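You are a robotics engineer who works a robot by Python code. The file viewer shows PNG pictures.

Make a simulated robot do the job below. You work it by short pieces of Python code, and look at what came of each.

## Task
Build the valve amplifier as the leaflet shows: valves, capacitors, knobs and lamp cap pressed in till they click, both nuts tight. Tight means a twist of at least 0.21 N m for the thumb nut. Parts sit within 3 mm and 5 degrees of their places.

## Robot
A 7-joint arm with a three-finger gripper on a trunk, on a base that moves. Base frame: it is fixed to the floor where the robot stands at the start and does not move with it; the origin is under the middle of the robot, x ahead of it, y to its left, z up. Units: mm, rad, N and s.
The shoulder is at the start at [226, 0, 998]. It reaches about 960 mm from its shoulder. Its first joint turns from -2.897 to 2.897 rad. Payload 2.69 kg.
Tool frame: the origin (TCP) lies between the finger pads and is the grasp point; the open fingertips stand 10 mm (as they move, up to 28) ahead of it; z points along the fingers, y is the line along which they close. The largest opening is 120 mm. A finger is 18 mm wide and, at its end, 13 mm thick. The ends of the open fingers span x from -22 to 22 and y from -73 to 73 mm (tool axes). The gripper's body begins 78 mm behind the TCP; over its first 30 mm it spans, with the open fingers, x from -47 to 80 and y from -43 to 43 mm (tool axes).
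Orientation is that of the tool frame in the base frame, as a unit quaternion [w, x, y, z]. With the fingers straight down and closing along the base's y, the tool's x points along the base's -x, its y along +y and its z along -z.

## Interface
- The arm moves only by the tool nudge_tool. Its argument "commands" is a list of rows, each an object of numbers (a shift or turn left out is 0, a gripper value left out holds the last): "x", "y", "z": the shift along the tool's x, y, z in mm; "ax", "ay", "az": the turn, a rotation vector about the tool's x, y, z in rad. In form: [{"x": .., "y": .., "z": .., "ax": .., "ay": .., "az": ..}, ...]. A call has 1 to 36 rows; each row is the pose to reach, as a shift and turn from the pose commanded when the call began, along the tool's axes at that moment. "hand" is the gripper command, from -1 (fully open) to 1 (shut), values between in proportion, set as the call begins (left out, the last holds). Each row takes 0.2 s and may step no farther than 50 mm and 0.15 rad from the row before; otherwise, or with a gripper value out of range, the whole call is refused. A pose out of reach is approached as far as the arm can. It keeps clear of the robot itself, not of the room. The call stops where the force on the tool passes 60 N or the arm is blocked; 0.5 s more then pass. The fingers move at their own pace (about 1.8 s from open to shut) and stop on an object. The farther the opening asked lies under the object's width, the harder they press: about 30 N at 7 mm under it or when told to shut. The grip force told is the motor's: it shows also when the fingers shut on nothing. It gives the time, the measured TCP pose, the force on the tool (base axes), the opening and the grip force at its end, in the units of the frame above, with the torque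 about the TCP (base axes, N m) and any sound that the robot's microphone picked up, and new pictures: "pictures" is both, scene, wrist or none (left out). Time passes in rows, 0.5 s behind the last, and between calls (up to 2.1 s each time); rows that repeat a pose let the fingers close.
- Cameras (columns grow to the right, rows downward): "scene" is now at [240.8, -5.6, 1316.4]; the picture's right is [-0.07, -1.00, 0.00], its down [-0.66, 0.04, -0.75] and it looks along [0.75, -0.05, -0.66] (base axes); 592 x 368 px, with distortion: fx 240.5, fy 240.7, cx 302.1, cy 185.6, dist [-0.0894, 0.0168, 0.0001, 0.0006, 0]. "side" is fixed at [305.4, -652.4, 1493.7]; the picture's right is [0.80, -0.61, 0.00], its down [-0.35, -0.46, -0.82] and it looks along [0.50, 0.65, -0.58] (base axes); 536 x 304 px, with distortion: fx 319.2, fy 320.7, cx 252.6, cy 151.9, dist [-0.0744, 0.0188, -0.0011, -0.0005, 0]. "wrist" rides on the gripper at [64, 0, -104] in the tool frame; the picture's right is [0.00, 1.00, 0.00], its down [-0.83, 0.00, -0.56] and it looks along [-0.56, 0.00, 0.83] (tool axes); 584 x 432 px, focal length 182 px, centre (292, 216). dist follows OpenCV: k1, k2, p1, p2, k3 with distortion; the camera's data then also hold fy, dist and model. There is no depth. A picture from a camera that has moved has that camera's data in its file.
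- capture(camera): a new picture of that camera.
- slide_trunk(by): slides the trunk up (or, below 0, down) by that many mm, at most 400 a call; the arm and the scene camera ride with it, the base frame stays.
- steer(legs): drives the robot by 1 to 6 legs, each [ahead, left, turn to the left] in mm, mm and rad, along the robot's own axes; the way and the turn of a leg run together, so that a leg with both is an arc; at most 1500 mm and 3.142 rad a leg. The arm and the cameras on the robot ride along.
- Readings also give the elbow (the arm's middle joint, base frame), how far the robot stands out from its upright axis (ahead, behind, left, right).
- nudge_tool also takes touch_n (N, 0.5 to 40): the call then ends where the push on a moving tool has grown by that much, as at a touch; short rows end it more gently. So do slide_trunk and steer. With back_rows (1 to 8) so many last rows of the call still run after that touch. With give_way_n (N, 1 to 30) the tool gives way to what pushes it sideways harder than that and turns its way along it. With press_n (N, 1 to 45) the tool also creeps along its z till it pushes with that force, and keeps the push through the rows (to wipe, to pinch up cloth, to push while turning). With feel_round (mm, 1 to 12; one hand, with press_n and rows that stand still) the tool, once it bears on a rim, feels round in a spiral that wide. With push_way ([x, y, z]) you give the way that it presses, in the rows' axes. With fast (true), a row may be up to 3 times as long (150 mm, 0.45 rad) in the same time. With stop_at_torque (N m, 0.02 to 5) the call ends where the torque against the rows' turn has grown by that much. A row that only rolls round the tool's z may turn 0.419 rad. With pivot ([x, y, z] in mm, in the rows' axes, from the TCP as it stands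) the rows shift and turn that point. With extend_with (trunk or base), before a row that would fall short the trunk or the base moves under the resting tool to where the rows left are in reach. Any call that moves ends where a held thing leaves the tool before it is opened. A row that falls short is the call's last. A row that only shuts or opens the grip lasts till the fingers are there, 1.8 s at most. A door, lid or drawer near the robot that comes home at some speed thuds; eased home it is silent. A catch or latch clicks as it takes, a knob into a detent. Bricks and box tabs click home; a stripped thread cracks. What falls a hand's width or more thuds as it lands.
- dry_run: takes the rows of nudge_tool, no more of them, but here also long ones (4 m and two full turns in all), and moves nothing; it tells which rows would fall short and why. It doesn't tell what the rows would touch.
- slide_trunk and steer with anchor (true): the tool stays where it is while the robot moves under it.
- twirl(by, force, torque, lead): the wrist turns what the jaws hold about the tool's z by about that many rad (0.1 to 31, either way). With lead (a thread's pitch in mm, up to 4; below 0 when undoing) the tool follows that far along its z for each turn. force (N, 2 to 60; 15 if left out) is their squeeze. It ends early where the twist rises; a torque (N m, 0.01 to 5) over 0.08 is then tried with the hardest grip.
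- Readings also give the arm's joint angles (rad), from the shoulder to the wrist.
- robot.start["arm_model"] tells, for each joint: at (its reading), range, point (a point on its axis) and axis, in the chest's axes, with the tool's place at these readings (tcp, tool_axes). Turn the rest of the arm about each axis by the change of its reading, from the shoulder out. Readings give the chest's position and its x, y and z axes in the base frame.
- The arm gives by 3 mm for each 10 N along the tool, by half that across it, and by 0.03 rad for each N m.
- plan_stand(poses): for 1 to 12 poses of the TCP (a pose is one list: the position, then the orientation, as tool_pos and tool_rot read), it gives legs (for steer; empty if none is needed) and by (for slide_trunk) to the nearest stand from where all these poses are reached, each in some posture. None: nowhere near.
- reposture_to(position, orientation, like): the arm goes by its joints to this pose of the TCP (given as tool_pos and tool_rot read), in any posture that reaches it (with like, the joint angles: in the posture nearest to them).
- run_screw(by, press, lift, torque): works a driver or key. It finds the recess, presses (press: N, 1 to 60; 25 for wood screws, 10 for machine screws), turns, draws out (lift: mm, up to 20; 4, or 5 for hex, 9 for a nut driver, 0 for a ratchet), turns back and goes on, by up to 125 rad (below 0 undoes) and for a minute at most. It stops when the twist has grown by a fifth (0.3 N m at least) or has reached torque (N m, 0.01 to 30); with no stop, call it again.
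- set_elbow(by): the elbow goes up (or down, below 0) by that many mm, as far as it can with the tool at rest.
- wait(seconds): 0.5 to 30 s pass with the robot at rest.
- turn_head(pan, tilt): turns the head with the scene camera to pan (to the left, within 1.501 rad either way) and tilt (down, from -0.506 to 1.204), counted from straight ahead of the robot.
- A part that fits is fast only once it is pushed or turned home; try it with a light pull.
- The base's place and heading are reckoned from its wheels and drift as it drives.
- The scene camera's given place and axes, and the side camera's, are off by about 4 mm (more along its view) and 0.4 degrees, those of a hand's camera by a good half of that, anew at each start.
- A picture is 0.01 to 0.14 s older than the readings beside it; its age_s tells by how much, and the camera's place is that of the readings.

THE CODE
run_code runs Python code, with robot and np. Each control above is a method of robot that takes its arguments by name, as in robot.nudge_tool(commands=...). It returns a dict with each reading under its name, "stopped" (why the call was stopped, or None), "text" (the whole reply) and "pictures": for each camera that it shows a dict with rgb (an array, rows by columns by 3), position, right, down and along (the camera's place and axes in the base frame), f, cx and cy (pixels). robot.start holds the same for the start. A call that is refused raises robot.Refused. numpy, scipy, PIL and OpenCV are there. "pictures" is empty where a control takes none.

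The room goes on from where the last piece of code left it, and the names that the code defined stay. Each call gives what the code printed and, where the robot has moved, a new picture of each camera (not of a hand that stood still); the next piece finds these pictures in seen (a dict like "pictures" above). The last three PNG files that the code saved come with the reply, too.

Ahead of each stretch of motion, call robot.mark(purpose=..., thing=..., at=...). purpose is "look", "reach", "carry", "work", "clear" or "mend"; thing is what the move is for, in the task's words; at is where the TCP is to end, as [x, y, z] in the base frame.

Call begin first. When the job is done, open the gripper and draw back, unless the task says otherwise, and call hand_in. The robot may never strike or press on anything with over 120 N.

Request:
begin()

```text
The code runs in /workdir/runs/start0.
time_s: 0.0
tool_pos: [368.1, -287.8, 1094.3]
tool_rot: [0.0, -0.001, 1.0, 0.0]
wrist_force: [0.0, 0.7, -0.1]
moment: [-0.01, 0.0, 0.0]
finger_gap: 120.0
grasp_force: 0.0
joint angles: [-0.038, 2.004, 0.873, 1.951, 0.853, 1.967, 0.92]
elbow: [542.9, -15.1, 1168.6]
trunk travel left (down, up): [-575.0, 38.0]
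robot x, y, heading: [2.0, 1.6, 0.005]
stands out: [621.0, 306.0, 306.0, 369.0]
chest position: [126.6, -0.3, 997.8]
chest axes: [[1.0, 0.0, 0.0], [0.0, 1.0, 0.0], [0.0, 0.0, 1.0]]
head pan, tilt: [-0.066, 0.723]
at 0 s; pictures: scene, wrist, side
```

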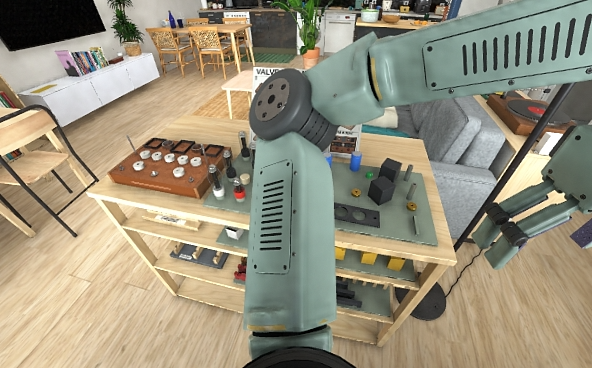

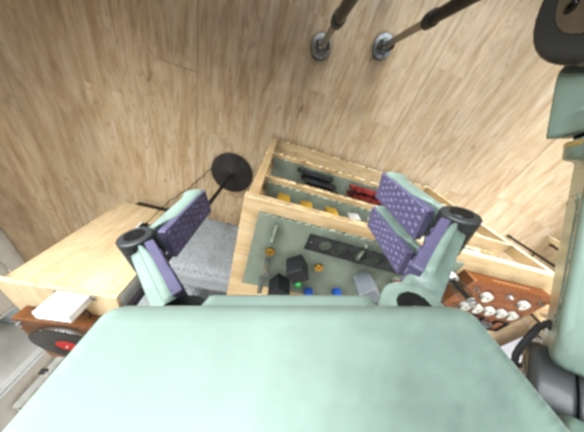

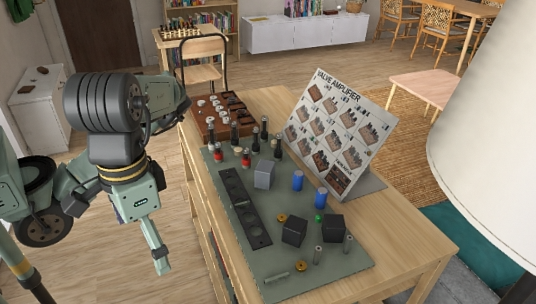

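```python
import numpy as np, cv2, os
from PIL import Image
print(robot.start.keys())
print(robot.start['arm_model'])
print(robot.start['text'])
for k,v in robot.start['pictures'].items():
    print(k,{a:b for a,b in v.items() if a!='rgb'})
def up(img,box=None,s=3,name='a.png'):
    if box is not None:
        img=img[box[1]:box[3],box[0]:box[2]]
    im=cv2.resize(img,None,fx=s,fy=s,interpolation=cv2.INTER_CUBIC)
    Image.fromarray(im).save(name)
P=robot.start['pictures']
up(P['side']['rgb'],(170,50,420,304),5,'a.png')
up(P['scene']['rgb'],(80,50,470,280),4,'b.png')
up(P['wrist']['rgb'],(220,130,584,340),4,'c.png')
```

```text
dict_keys(['stopped', 'text', 'time_s', 'tool_pos', 'tool_rot', 'wrist_force', 'moment', 'finger_gap', 'grasp_force', 'joint angles', 'elbow', 'trunk travel left (down, up)', 'robot x, y, heading', 'stands out', 'chest position', 'chest axes', 'head pan, tilt', 'pictures', 'arm_model'])
{'at': [-0.03787, 2.00399, 0.87197, 1.95075, 0.85294, 1.96734, 0.91892], 'range': [[-2.86234, 2.86234], [-1.15192, 2.16421], [-2.56563, 2.56563], [0.03491, 2.56563], [-2.86234, 2.86234], [-2.00713, 2.00713], [-3.00197, 3.00197]], 'point': [[100.0, 0.0, 100.0], [100.0, 0.0, 0.0], [198.0, 3.7, 45.3], [418.0, -15.0, 171.7], [380.1, -108.4, 237.7], [243.0, -287.8, 332.3], [242.9, -287.8, 262.3]], 'axis': [[0.0, 0.0, -1.0], [0.0379, -0.9993, 0.0], [0.907, 0.0344, 0.4198], [0.3456, -0.6307, -0.6949], [-0.56, -0.7328, 0.3866], [0.7945, -0.6073, -0.0004], [-0.0005, -0.0001, -1.0]], 'slides': [False, False, False, False, False, False, False], 'tcp': [242.9, -287.8, 96.9], 'tool_axes': [[-1.0, 0.0008, 0.0005], [0.0008, 1.0, -0.0001], [-0.0005, -0.0001, -1.0]]}
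time_s: 0.0
tool_pos: [368.1, -287.8, 1094.3]
tool_rot: [0.0, -0.001, 1.0, 0.0]
wrist_force: [0.0, 0.7, -0.1]
moment: [-0.01, 0.0, 0.0]
finger_gap: 120.0
grasp_force: 0.0
joint angles: [-0.038, 2.004, 0.873, 1.951, 0.853, 1.967, 0.92]
elbow: [542.9, -15.1, 1168.6]
trunk travel left (down, up): [-575.0, 38.0]
robot x, y, heading: [2.0, 1.6, 0.005]
stands out: [621.0, 306.0, 306.0, 369.0]
chest position: [126.6, -0.3, 997.8]
chest axes: [[1.0, 0.0, 0.0], [0.0, 1.0, 0.0], [0.0, 0.0, 1.0]]
head pan, tilt: [-0.066, 0.723]
scene {'position': array([ 240.8,   -5.6, 1316.4]), 'right': array([-0.0656, -0.9978,  0.    ]), 'down': array([-0.6598,  0.0434, -0.7502]), 'along': array([ 0.7486, -0.0492, -0.6612]), 'f': 240.5, 'cx': 302.1, 'cy': 185.6, 'fy': 240.7, 'dist': array([-0.0894,  0.0168,  0.0001,  0.0006,  0.    ]), 'model': 'radial', 'age_s': 0.028}
wrist {'position': array([ 304.8, -288.6, 1198. ]), 'right': array([-0.0044,  1.    ,  0.    ]), 'down': array([0.8323, 0.0037, 0.5544]), 'along': array([ 0.5544,  0.0024, -0.8323]), 'f': 182.5, 'cx': 292.0, 'cy': 216.0, 'age_s': 0.026}
side {'position': array([ 305.4, -652.4, 1493.7]), 'right': array([ 0.7951, -0.6064,  0.    ]), 'down': array([-0.3499, -0.4587, -0.8168]), 'along': array([ 0.4953,  0.6495, -0.5769]), 'f': 319.2, 'cx': 252.6, 'cy': 151.9, 'fy': 320.7, 'dist': array([-0.0744,  0.0188, -0.0011, -0.0005,  0.    ]), 'model': 'radial', 'age_s': 0.026}
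at 0 s; pictures: a.png, b.png, c.png
```

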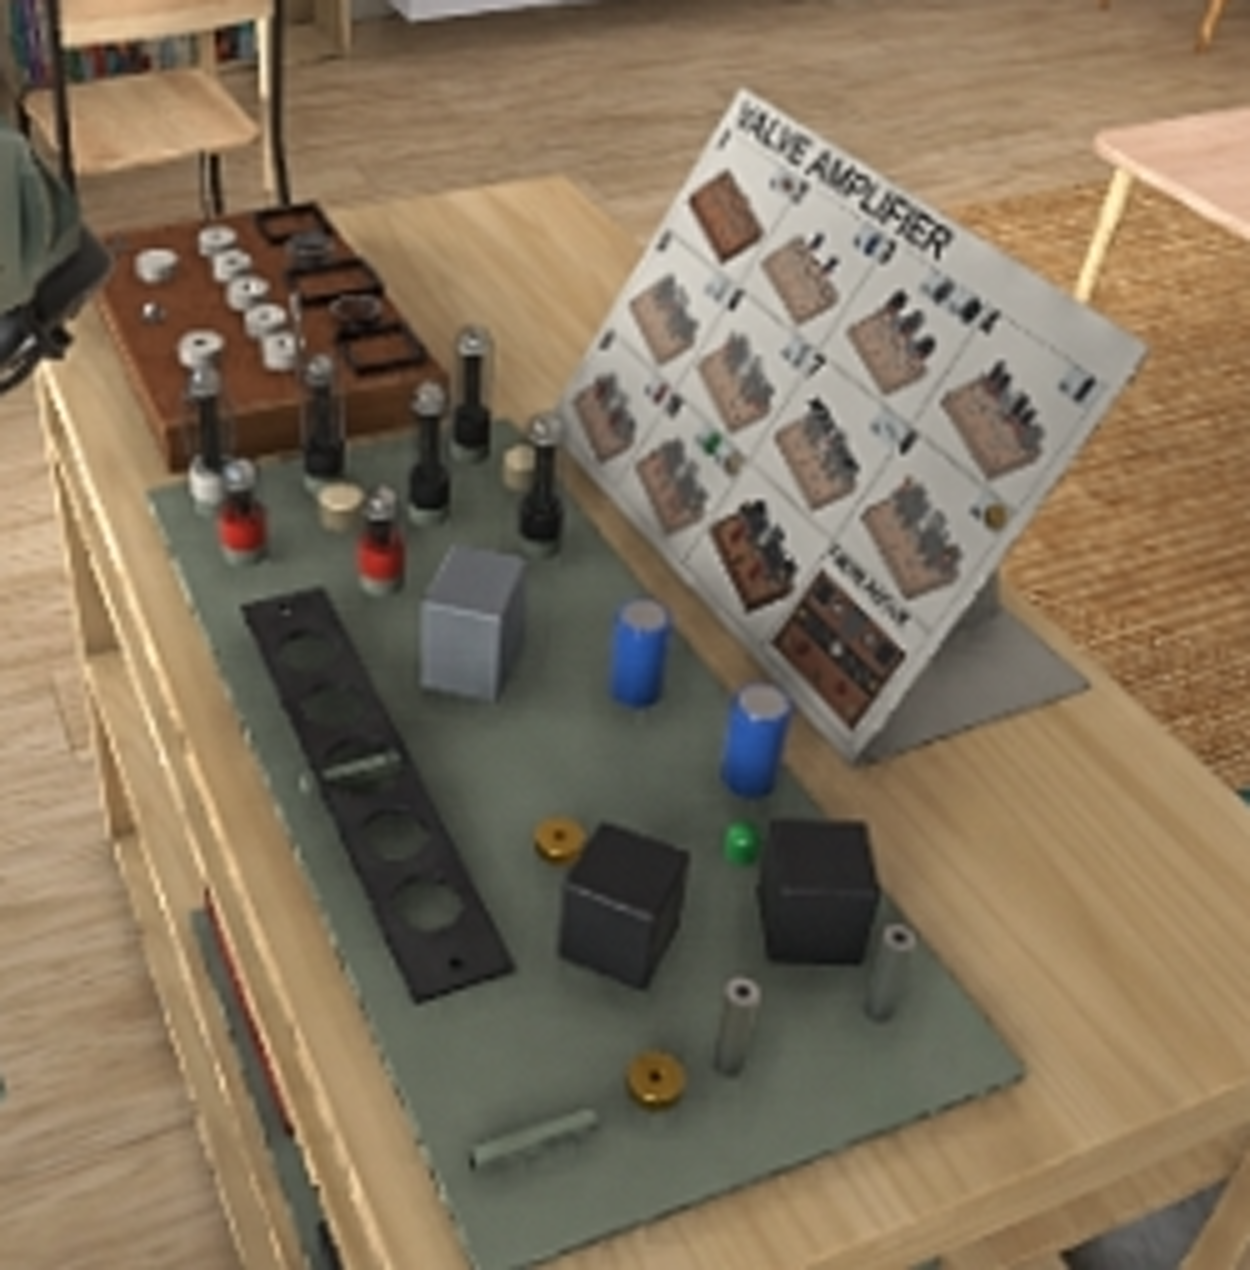

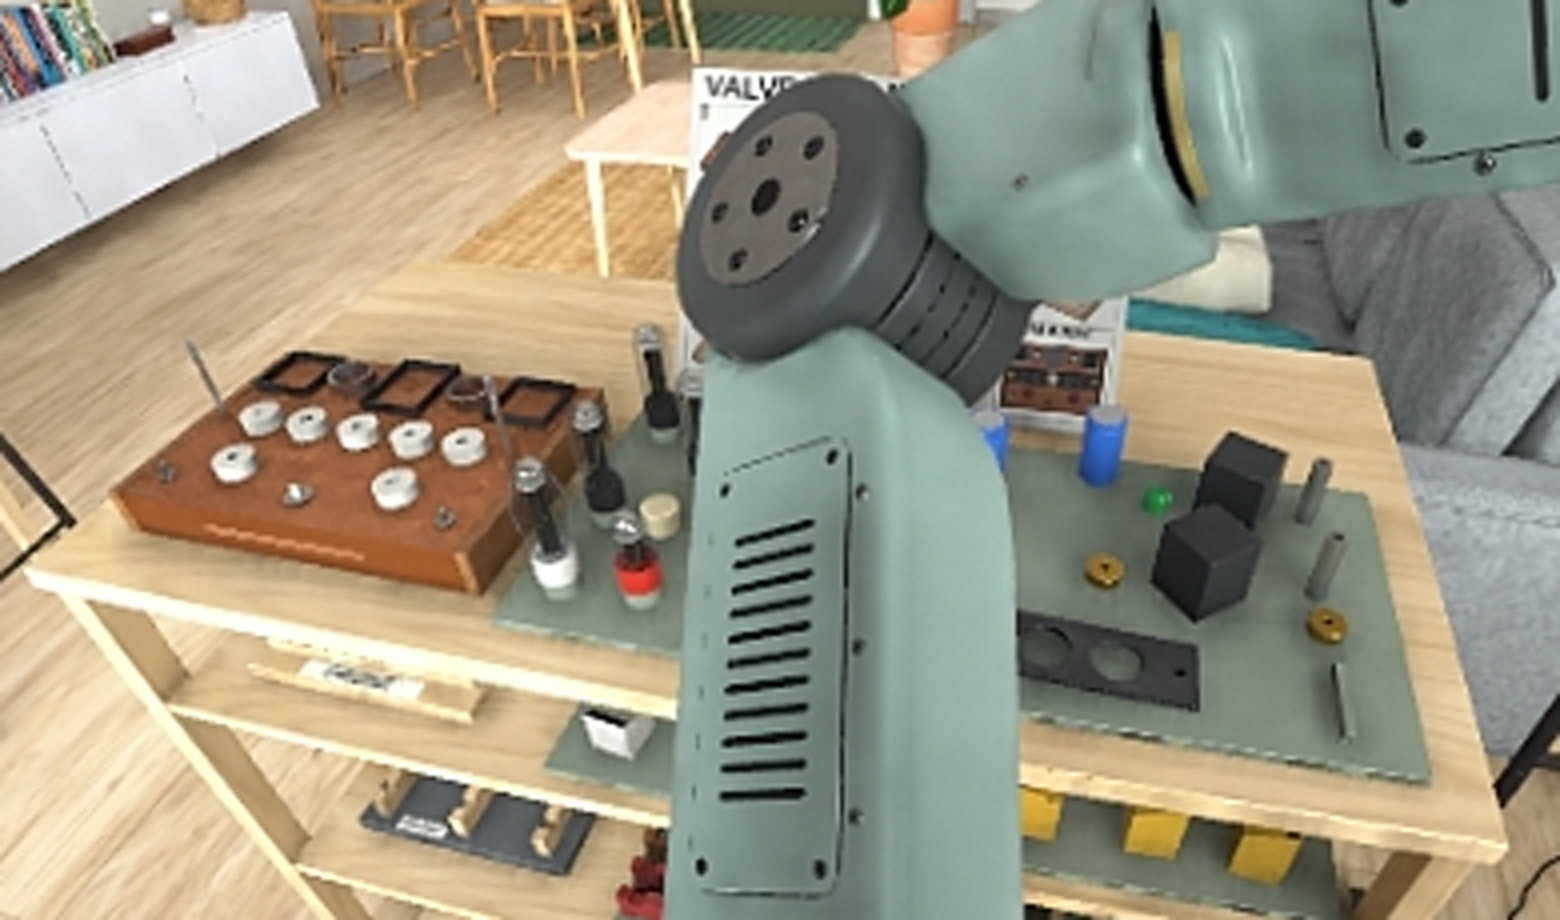

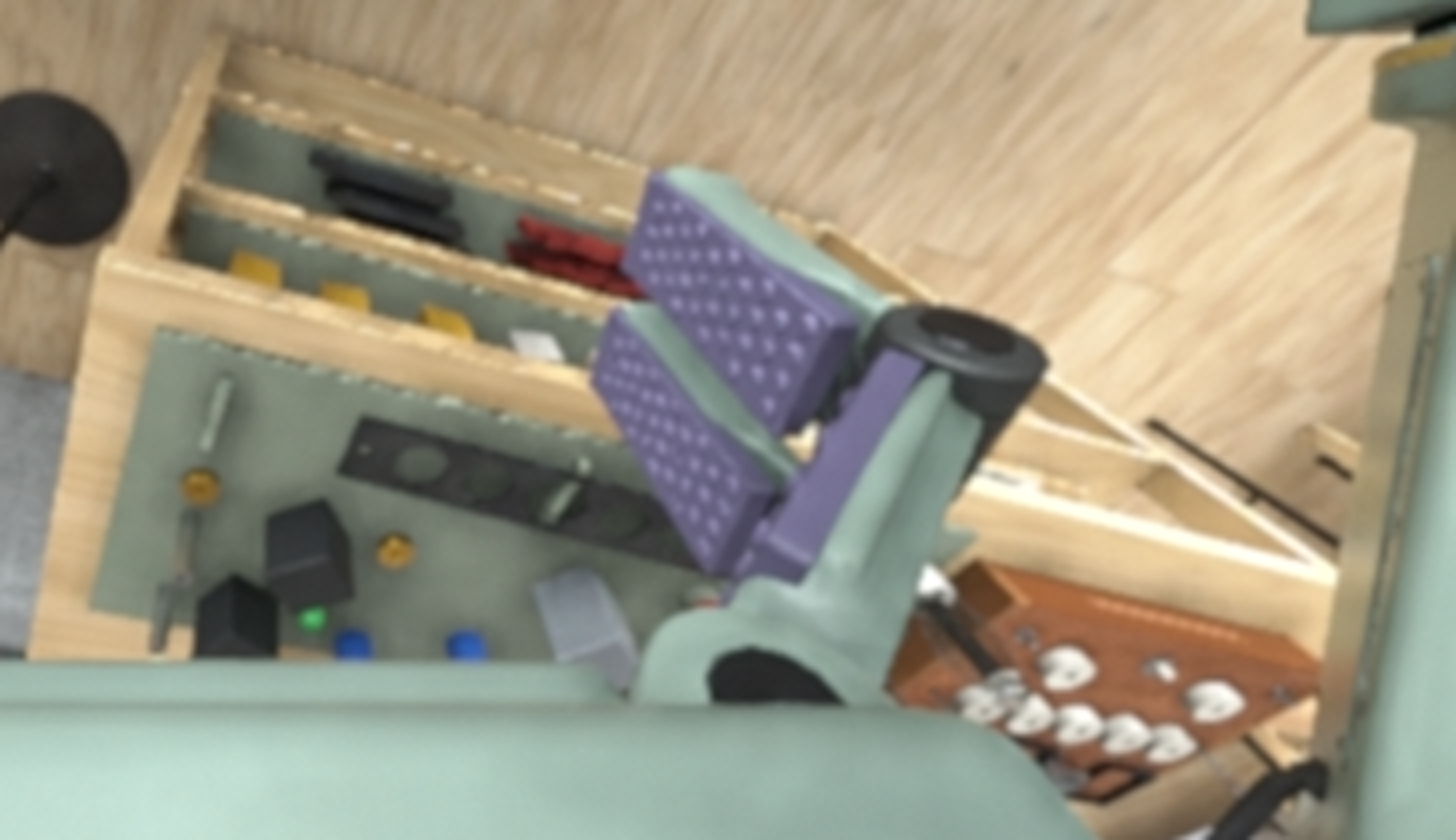

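```python
from scipy.spatial.transform import Rotation as Rot
def Kd(c):
    K=np.array([[c['f'],0,c['cx']],[0,c.get('fy',c['f']),c['cy']],[0,0,1.]])
    return K,np.array(c.get('dist',np.zeros(5)),float)
def Rc(c): return np.array([c['right'],c['down'],c['along']],float)
def proj(c,X):
    X=np.atleast_2d(np.array(X,float)); K,d=Kd(c)
    Y=(X-c['position'])@Rc(c).T
    x=Y[:,0]/Y[:,2]; y=Y[:,1]/Y[:,2]; r2=x*x+y*y
    k1,k2,p1,p2,k3=d
    f=1+k1*r2+k2*r2**2+k3*r2**3
    xd=x*f+2*p1*x*y+p2*(r2+2*x*x); yd=y*f+p1*(r2+2*y*y)+2*p2*x*y
    return np.stack([K[0,0]*xd+K[0,2],K[1,1]*yd+K[1,2]],1)
def ray(c,uv):
    K,d=Kd(c)
    p=cv2.undistortPointsIter(np.array(uv,float).reshape(-1,1,2),K,d,None,None,(3,100,1e-9)).reshape(-1,2)
    v=np.c_[p,np.ones(len(p))]@Rc(c)
    v/=np.linalg.norm(v,axis=1)[:,None]
    return v if len(v)>1 else v[0]
def onz(c,uv,z):
    v=ray(c,uv); 
    t=(z-c['position'][2])/v[...,2]
    return c['position']+v*t[...,None]
def tri(obs):
    A=np.zeros((3,3));b=np.zeros(3)
    for c,uv in obs:
        v=ray(c,uv);M=np.eye(3)-np.outer(v,v);A+=M;b+=M@c['position']
    X=np.linalg.solve(A,b)
    return X,[np.round(proj(c,X)[0]-uv,2) for c,uv in obs]
def avg(cam,n=8):
    ims=[]
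    for i in range(n):
        r=robot.capture(camera=cam); c=r['pictures'][cam]; ims.append(c['rgb'].astype(float))
    c=dict(c); c['rgb']=np.clip(np.mean(ims,0)+.5,0,255).astype(np.uint8); c['std']=np.std(ims,0).mean(); c['f32']=np.mean(ims,0).astype(np.float32)
    return c
np.set_printoptions(precision=2,suppress=True,linewidth=160)
S0=avg('side',12); H0=avg('scene',8)
print(S0['std'],H0['std'])
r=robot.capture(camera='side'); print(r['text'])
def side5(u,v): return (170+(u+.5)/5-.5,50+(v+.5)/5-.5)
def sc4(u,v): return (80+(u+.5)/4-.5,50+(v+.5)/4-.5)
for n,a,b in [('nut1',(559,834),(1104,566)),('nut2',(655,1074),(1328,621)),('green',(741,838),(1157,496)),('cap',(761,700),(1107,414)),('matcorner',(1023,1075),(1366,494)),('matc2',(150,490),(492,624)),('platehole',(456,963),(1181,672)),('sp1',(742,991),(1337,538)),('sp2',(897,936),(1322,462)),('sock',(156,262),(234,459)),('leaf',(740,88),(693,69))]:
    print(n,*tri([(S0,side5(*a)),(H0,sc4(*b))]))
src=np.float32([side5(740,88),side5(1147,345),side5(856,761),side5(553,413)])
W,Hh=1400,1150
M=cv2.getPerspectiveTransform(src,np.float32([[20,20],[W-20,20],[W-20,Hh-20],[20,Hh-20]]))
Image.fromarray(cv2.warpPerspective(S0['rgb'],M,(W,Hh),flags=cv2.INTER_LANCZOS4)).save('a.png')
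```

```text
0.7164571978208284 0.7037303429760801
taken
nut1 [ 753.78 -200.57  828.57] [array([ 0.36, -0.89]), array([0.28, 0.85])]
nut2 [ 685.92 -348.54  828.58] [array([ 0.48, -1.02]), array([0.34, 0.88])]
green [ 835.14 -264.52  826.9 ] [array([ 0.38, -1.06]), array([0.3 , 0.91])]
cap [ 882.87 -226.42  877.19] [array([ 0.25, -0.85]), array([0.23, 0.73])]
matcorner [ 842.97 -455.42  811.99] [array([ 0.64, -1.74]), array([0.46, 1.26])]
matc2 [746.15 256.72 811.34] [array([-0.22,  0.6 ]), array([-0.25, -0.77])]
platehole [ 654.42 -231.95  820.85] [array([ 0.36, -0.71]), array([0.25, 0.72])]
sp1 [ 727.61 -359.6   870.33] [array([ 0.4 , -0.97]), array([0.29, 0.81])]
sp2 [ 813.46 -384.13  871.91] [array([ 0.5 , -1.39]), array([0.37, 1.09])]
sock [894.91 496.87 863.82] [array([-0.  , -0.05]), array([0.04, 0.05])]
leaf [1196.28  114.73 1069.39] [array([ 0.  , -0.52]), array([0.19, 0.5 ])]
at 0 s; pictures: a.png
```

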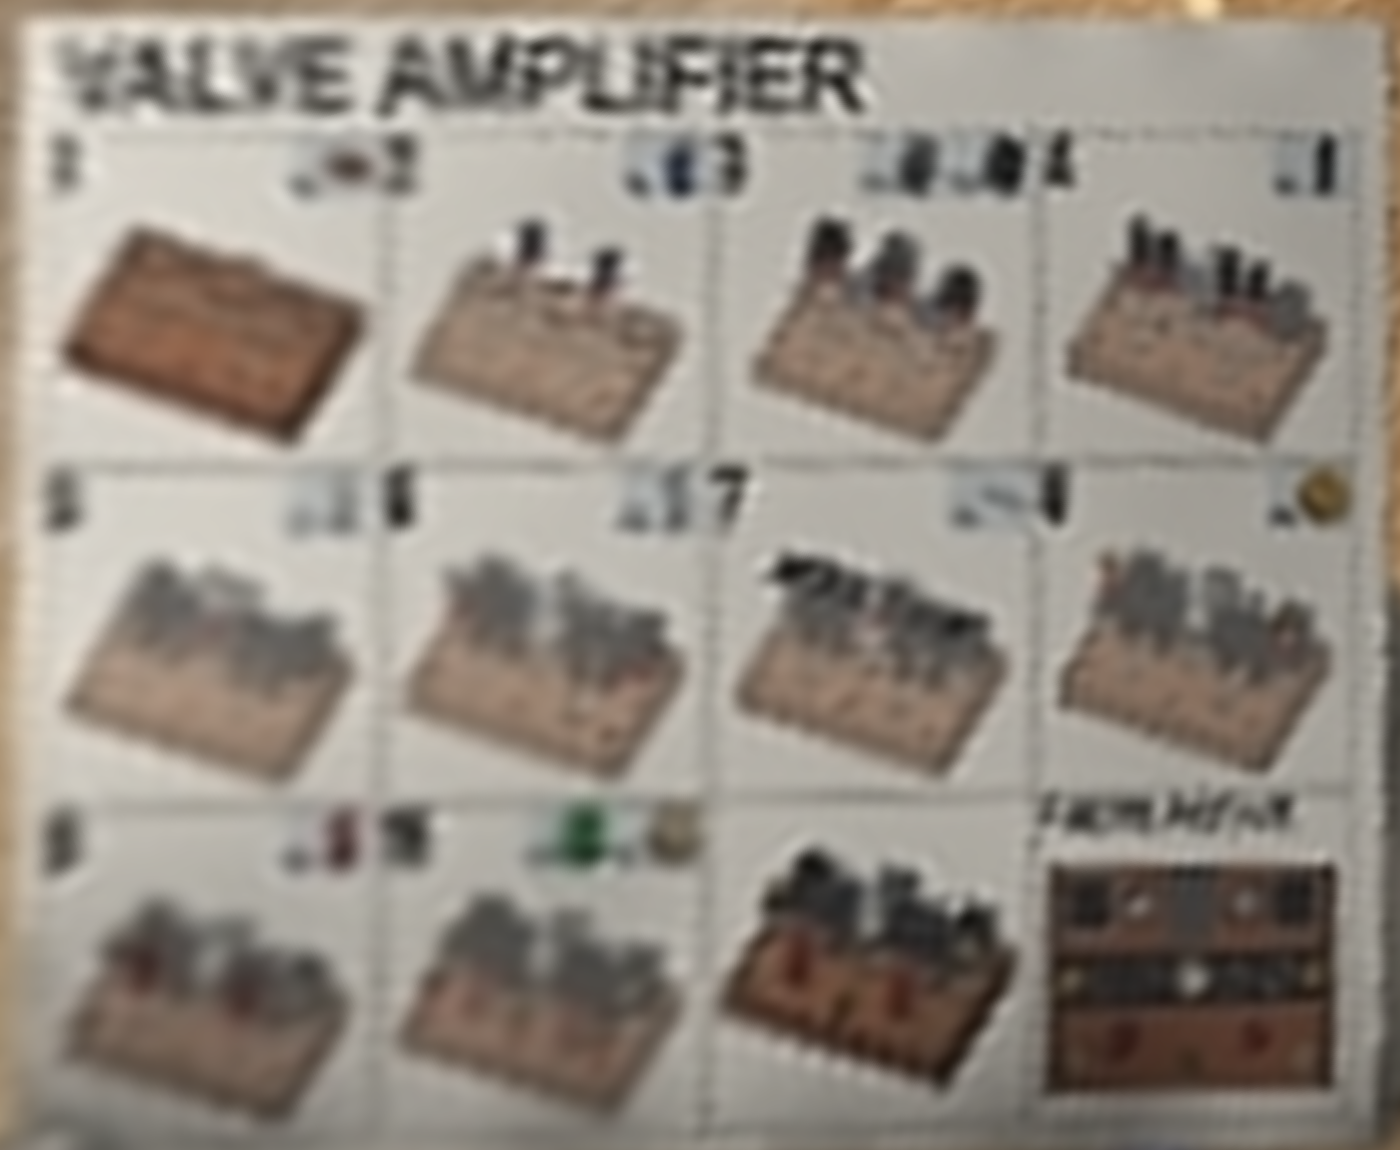

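```python
def ortho(c,z,o,ex,ey,w,h,s=1.0,interp=cv2.INTER_CUBIC):
    # picture: right = ex, down = ey (3-vectors), o = top-left corner, s = px per mm
    u,v=np.meshgrid((np.arange(int(w*s))+.5)/s,(np.arange(int(h*s))+.5)/s)
    X=np.array([o[0],o[1],z],float)+u[...,None]*np.array(ex,float)+v[...,None]*np.array(ey,float)
    p=proj(c,X.reshape(-1,3)).reshape(u.shape+(2,)).astype(np.float32)
    return cv2.remap(c['rgb'],p[...,0],p[...,1],interp)
for n,uv in [('fl',(25,570)),('fr',(1506,848)),('br',(1372,360)),('bl',(410,262)),('mat fl',(492,624)),('mat fr',(1430,778)),('mat br',(1366,494))]:
    print(n,onz(H0,sc4(*uv),813))
for n,uv in [('c fl',(108,492)),('c fr',(470,552)),('c br',(605,390)),('c bl',(282,350))]:
    print(n,onz(H0,sc4(*uv),852))
a=ortho(H0,815,(1300,800),(0,-1,0),(-1,0,0),1400,800,1)
b=ortho(S0,815,(1300,800),(0,-1,0),(-1,0,0),1400,800,1)
Image.fromarray(a).save('a.png');Image.fromarray(b).save('b.png')
up(S0['rgb'],(185,80,290,175),12,'c.png')
```

```text
fl [825.2 670.6 813. ]
fr [ 510.41 -394.81  813.  ]
br [1067.2  -563.93  813.  ]
bl [1377.73  517.07  813.  ]
mat fl [741.26 254.33 813.  ]
mat fr [ 563.58 -371.12  813.  ]
mat br [ 848.65 -455.94  813.  ]
c fl [874.17 603.12 852.  ]
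c fr [777.9  268.88 852.  ]
c br [993.16 202.95 852.  ]
c bl [1098.18  546.12  852.  ]
at 0 s; pictures: a.png, b.png, c.png
```

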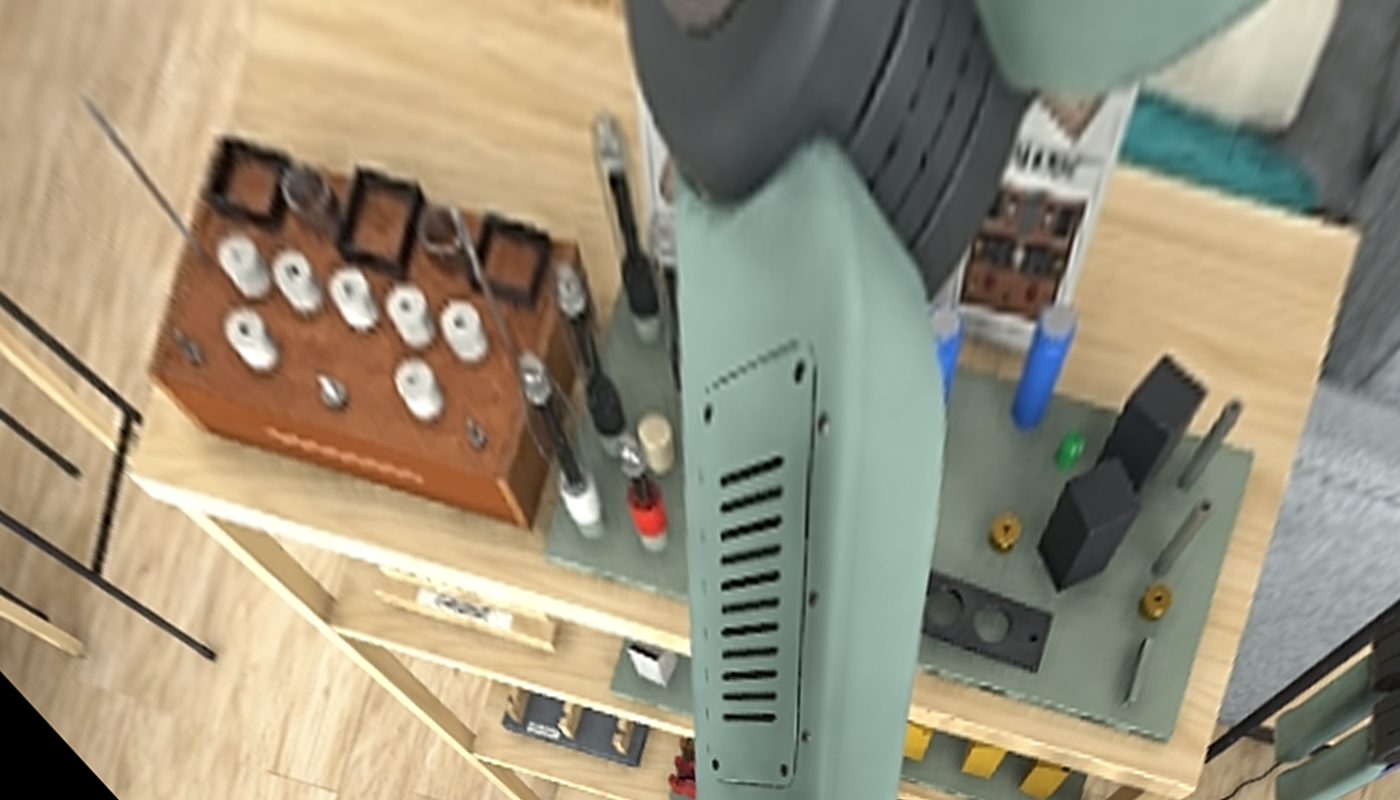

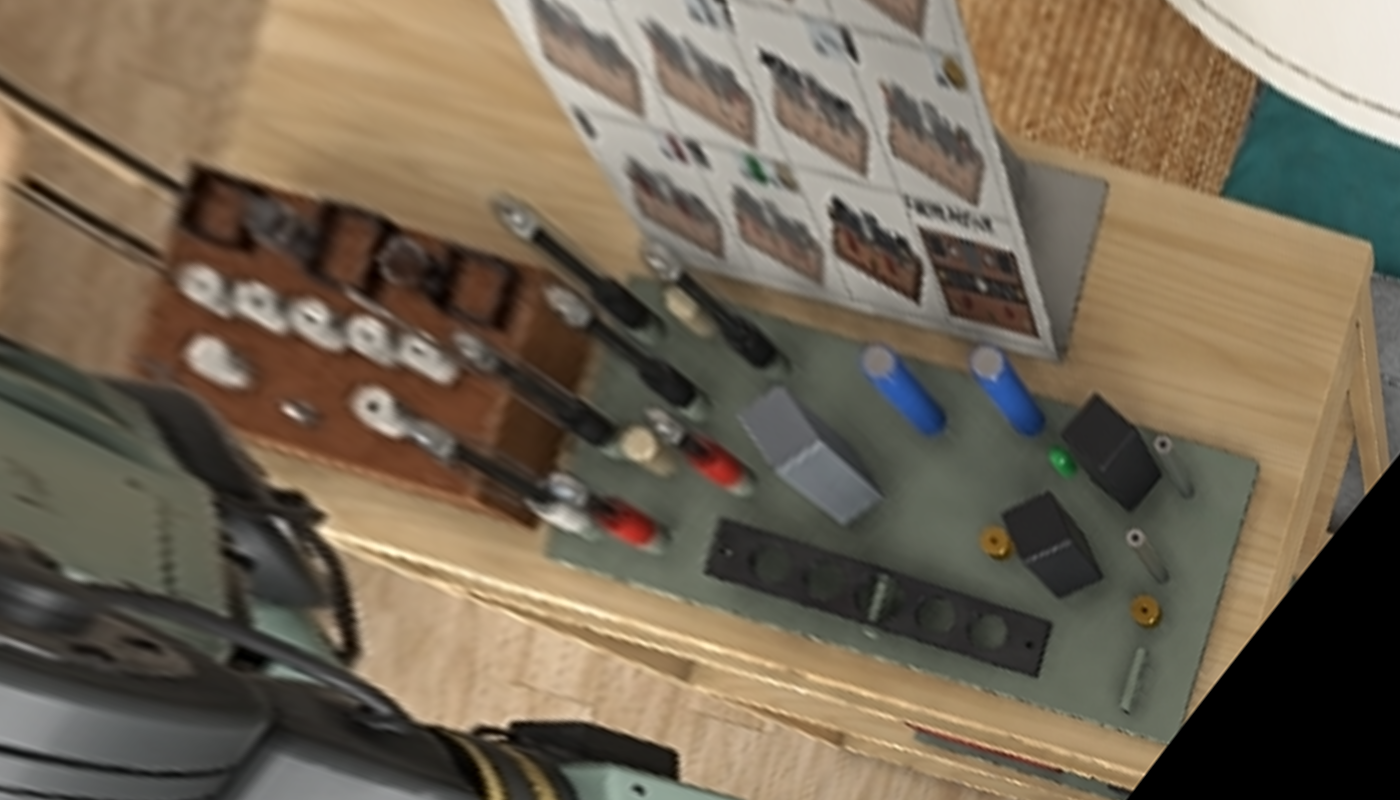

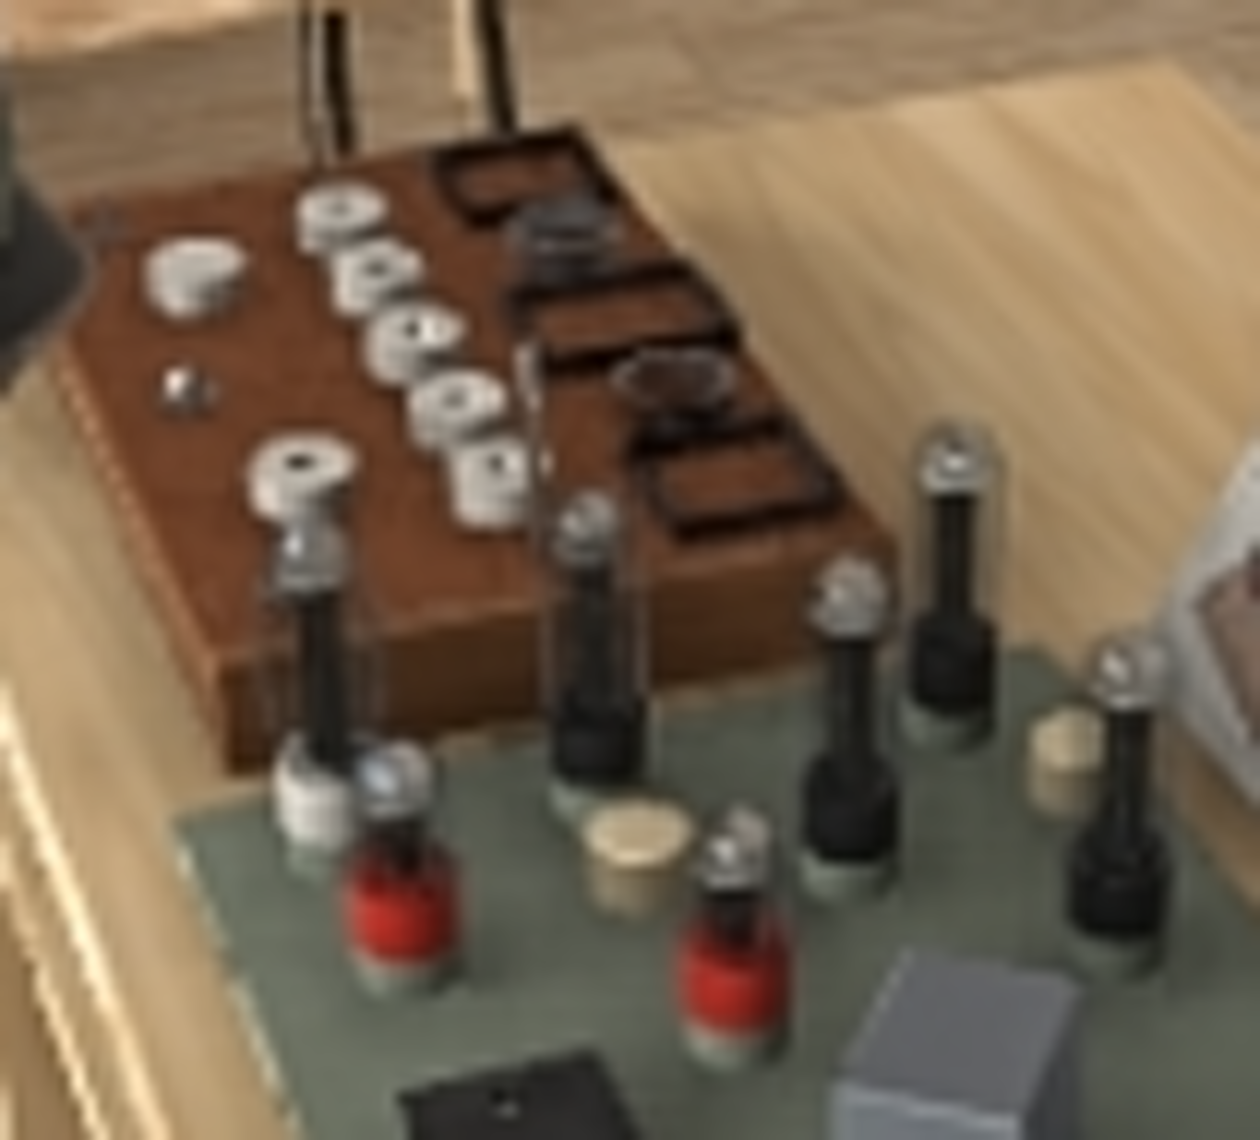

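```python
from scipy.optimize import least_squares
AM=robot.start['arm_model']
q0=np.array(AM['at']); PT=np.array(AM['point']); AX=np.array(AM['axis']); AX/=np.linalg.norm(AX,axis=1)[:,None]; RG=np.array(AM['range'])
def fk(q):
    R=np.eye(3);t=np.zeros(3);pts=[]
    for i in range(7):
        pts.append(R@PT[i]+t)
        Ri=Rot.from_rotvec(AX[i]*(q[i]-q0[i])).as_matrix()
        t=t+R@(PT[i]-Ri@PT[i]);R=R@Ri
    return R@np.array(AM['tcp'])+t,R@np.array(AM['tool_axes']).T,pts
def Rdown(yaw):
    # fingers down; yaw 0: tool x = -base x, tool y = +base y
    return Rot.from_euler('z',yaw).as_matrix()@np.diag([-1.,1,-1])
def ik(p,R,qi):
    def f(q):
        a,b,_=fk(q)
        return np.r_[a-p,200*Rot.from_matrix(b@R.T).as_rotvec(),0.3*(q-qi)]
    s=least_squares(f,np.clip(qi,RG[:,0]+.01,RG[:,1]-.01),bounds=(RG[:,0],RG[:,1]))
    return s.x,np.linalg.norm(s.fun[:6])
T0=np.array([668.,138]);th=-0.287
eD=np.array([np.cos(th),np.sin(th)]);eS=np.array([-np.sin(th),np.cos(th)])
def ds(p): p=np.array(p[:2])-T0; return np.array([p@eD,p@eS])
tg={'sp2':(813,-384,870),'nut2':(686,-348,845),'cap':(883,-226,870),'plate':(700,-80,845),'white':(770,215,910),'whiteup':(770,215,1000),'red':(750,150,890),'Tl':(1050,515,900),'Tlup':(1050,515,1020),'knobL':(900,560,890),'studL':(985,560,1040),'knobR':(810,300,890)}
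for sd,ss in [(-170,20),(-140,20),(-200,20)]:
    print('stand',sd,ss)
    for n,p in tg.items():
        d,s=ds(p); pc=np.array([d-sd+100,s-ss,p[2]-998])
        qi=q0.copy(); qi[0]=-np.arctan2(pc[1],pc[0]-100)-0.8
        q,e=ik(pc,Rdown(0),qi); print('  ',n,ds(p).round(),q,round(e,1),fk(q)[2][3].round())
```

```text
stand -170 20
   sp2 [ 287. -460.] [0.32 1.72 1.5  0.96 1.49 1.71 1.85] 0.0 [ 426. -146.   54.]
   nut2 [ 155. -461.] [0.25 1.68 1.48 1.45 1.47 1.67 1.44] 0.0 [ 438. -122.   42.]
   cap [ 309. -288.] [-0.17  1.7   1.43  1.48  1.45  1.72  1.82] 0.0 [457.  27.  51.]
   plate [  92. -200.] [-0.46  1.61  1.33  2.32  1.38  1.72  1.26] 0.0 [437. 129.  23.]
   white [ 76. 103.] [-1.45  1.47  0.98  2.49  1.14  2.01  2.04] 0.0 [173. 354. -18.]
   whiteup [ 76. 103.] [-1.44  1.69  0.81  2.32  0.92  2.01  2.07] 0.0 [171. 349.  66.]
   red [75. 35.] [-1.21  1.42  1.01  2.55  1.17  2.01  1.75] 0.0 [256. 324. -37.]
   Tl [260. 470.] [-1.48  1.7   1.38  1.41  1.57  1.74  3.  ] 52.1 [166. 351.  54.]
   Tlup [260. 470.] [-1.41  1.77  1.15  1.28  1.57  1.95  3.  ] 63.3 [187. 340.  86.]
   knobL [103. 470.] [-1.83  1.59  1.26  1.77  1.57  1.87  3.  ] 51.6 [ 39. 356.  17.]
   studL [185. 494.] [-1.57  1.77  1.08  1.38  1.53  2.01  3.  ] 71.7 [130. 350.  87.]
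   knobR [ 90. 196.] [-1.68  1.44  1.09  2.36  1.31  2.    2.43] 0.0 [ 93. 360. -31.]
stand -140 20
   sp2 [ 287. -460.] [0.29 1.71 1.49 1.1  1.48 1.71 1.74] 0.0 [ 431. -135.   54.]
   nut2 [ 155. -461.] [0.25 1.68 1.47 1.52 1.47 1.67 1.35] 0.0 [ 437. -124.   42.]
   cap [ 309. -288.] [-0.2   1.69  1.42  1.59  1.44  1.72  1.74] 0.0 [456.  37.  49.]
   plate [  92. -200.] [-0.43  1.61  1.31  2.39  1.36  1.72  1.17] 0.0 [441. 120.  22.]
   white [ 76. 103.] [-1.51  1.46  0.93  2.56  1.07  2.01  2.02] 0.0 [151. 358. -20.]
   whiteup [ 76. 103.] [-1.5   1.68  0.75  2.39  0.84  2.01  2.04] 0.0 [149. 353.  64.]
   red [75. 35.] [-1.22  1.43  0.98  2.57  1.08  2.01  1.72] 15.3 [251. 327. -32.]
   Tl [260. 470.] [-1.55  1.68  1.35  1.49  1.57  1.77  3.  ] 50.0 [142. 356.  48.]
   Tlup [260. 470.] [-1.47  1.74  1.1   1.34  1.57  2.01  3.  ] 59.9 [168. 347.  76.]
   knobL [103. 470.] [-1.9   1.56  1.24  1.83  1.57  1.91  3.  ] 54.5 [ 16. 352.   9.]
   studL [185. 494.] [-1.65  1.77  1.08  1.45  1.49  2.01  3.  ] 71.0 [104. 351.  88.]
   knobR [ 90. 196.] [-1.76  1.43  1.06  2.43  1.26  2.01  2.44] 0.0 [ 63. 358. -34.]
stand -200 20
   sp2 [ 287. -460.] [0.38 1.72 1.52 0.79 1.5  1.71 1.96] 0.0 [ 418. -164.   54.]
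   nut2 [ 155. -461.] [0.25 1.68 1.49 1.36 1.48 1.67 1.52] 0.0 [ 438. -122.   42.]
   cap [ 309. -288.] [-0.14  1.7   1.45  1.36  1.47  1.72  1.91] 0.0 [458.  15.  52.]
   plate [  92. -200.] [-0.48  1.62  1.35  2.25  1.39  1.71  1.35] 0.0 [435. 135.  25.]
   white [ 76. 103.] [-1.39  1.47  1.02  2.41  1.2   2.01  2.07] 0.0 [194. 349. -16.]
   whiteup [ 76. 103.] [-1.39  1.7   0.86  2.25  0.98  2.01  2.09] 0.0 [191. 343.  67.]
   red [75. 35.] [-1.19  1.45  1.06  2.47  1.23  1.98  1.82] 0.0 [262. 322. -26.]
   Tl [260. 470.] [-1.41  1.72  1.41  1.34  1.57  1.7   3.  ] 55.1 [190. 345.  59.]
   Tlup [260. 470.] [-1.36  1.8   1.2   1.21  1.57  1.9   3.  ] 67.5 [206. 333.  94.]
   knobL [103. 470.] [-1.77  1.61  1.29  1.71  1.57  1.84  3.  ] 49.6 [ 62. 359.  25.]
   studL [185. 494.] [-1.5   1.77  1.08  1.31  1.57  2.01  3.  ] 73.6 [156. 347.  86.]
   knobR [ 90. 196.] [-1.62  1.49  1.13  2.29  1.34  1.95  2.45] 0.0 [114. 361. -15.]
at 0 s; pictures: none, as the robot has not moved
```

```python
goal=T0+(-203-226)*eD+10*eS
V=np.array([[np.sin(th)/th,-(1-np.cos(th))/th],[(1-np.cos(th))/th,np.sin(th)/th]])
v=np.linalg.solve(V,goal);print(goal,v)
hp=goal+368*eD-288*eS
robot.mark(purpose='reach',thing='capacitor (drive to the bench)',at=[float(hp[0]),float(hp[1]),1094.])
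r=robot.steer(legs=[[float(v[0]),float(v[1]),th]]);print(r['text'])
```

```text
[259.38 269.03] [218.99 304.4 ]
time_s: 3.0
tool_pos: [528.5, -108.5, 1095.6]
tool_rot: [0.001, 0.144, 0.99, -0.001]
wrist_force: [-0.9, -0.8, -0.7]
moment: [0.04, -0.01, 0.0]
finger_gap: 120.0
grasp_force: 0.0
joint angles: [-0.038, 2.004, 0.871, 1.951, 0.853, 1.967, 0.92]
elbow: [773.3, 108.0, 1169.0]
trunk travel left (down, up): [-575.0, 38.0]
robot x, y, heading: [258.1, 270.0, -0.284]
stands out: [621.0, 306.0, 306.0, 370.0]
chest position: [376.7, 235.6, 998.3]
chest axes: [[0.9591, -0.283, 0.0002], [0.283, 0.9591, 0.0005], [-0.0003, -0.0004, 1.0]]
head pan, tilt: [-0.066, 0.723]
at 3 s; pictures: scene, wrist, side
```

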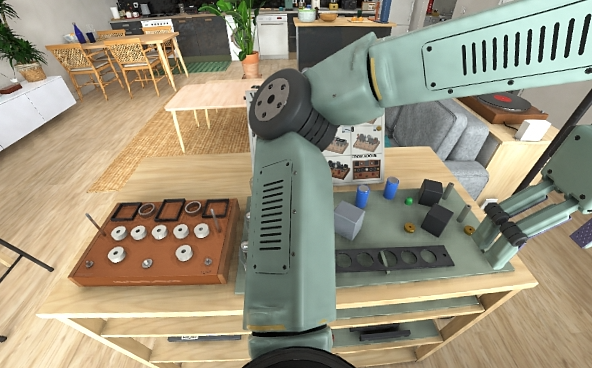

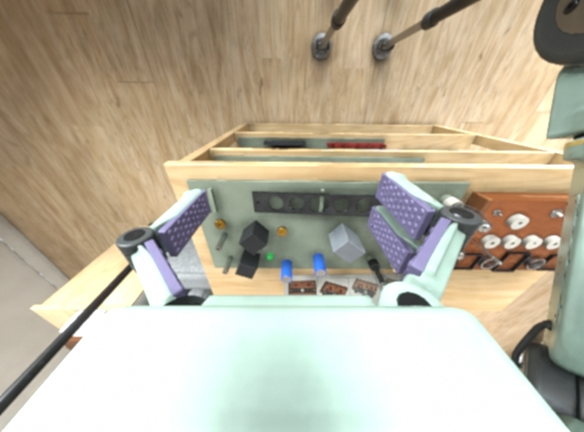

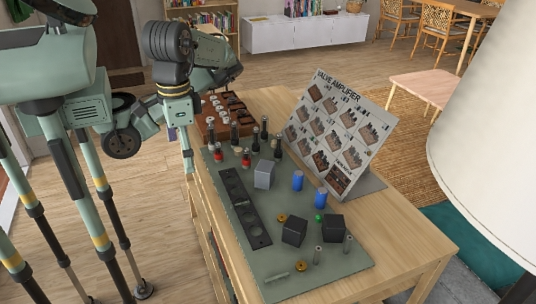

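```python
last=r
H1=avg('scene',10);W1=avg('wrist',10);S1=avg('side',8)
up(H1['rgb'],(60,185,250,295),8,'a.png')
up(H1['rgb'],(320,110,520,290),7,'b.png')
up(W1['rgb'],(180,170,400,300),7,'c.png')
for c in (H1,W1): print({a:b for a,b in c.items() if a not in('rgb','f32')})
```

```text
{'position': array([ 486.2,  198. , 1316.5]), 'right': array([-0.35, -0.94, -0.  ]), 'down': array([-0.62,  0.23, -0.75]), 'along': array([ 0.7 , -0.26, -0.66]), 'f': 240.5, 'cx': 302.1, 'cy': 185.6, 'fy': 240.7, 'dist': array([-0.09,  0.02,  0.  ,  0.  ,  0.  ]), 'model': 'radial', 'age_s': 0.03, 'std': np.float64(0.717256839636054)}
{'position': array([ 467.6,  -90.6, 1197.4]), 'right': array([0.28, 0.96, 0.  ]), 'down': array([ 0.8 , -0.23,  0.55]), 'along': array([ 0.53, -0.16, -0.83]), 'f': 182.5, 'cx': 292.0, 'cy': 216.0, 'age_s': 0.027, 'std': np.float64(3.9506283410910616)}
at 3 s; pictures: a.png, b.png, c.png
```

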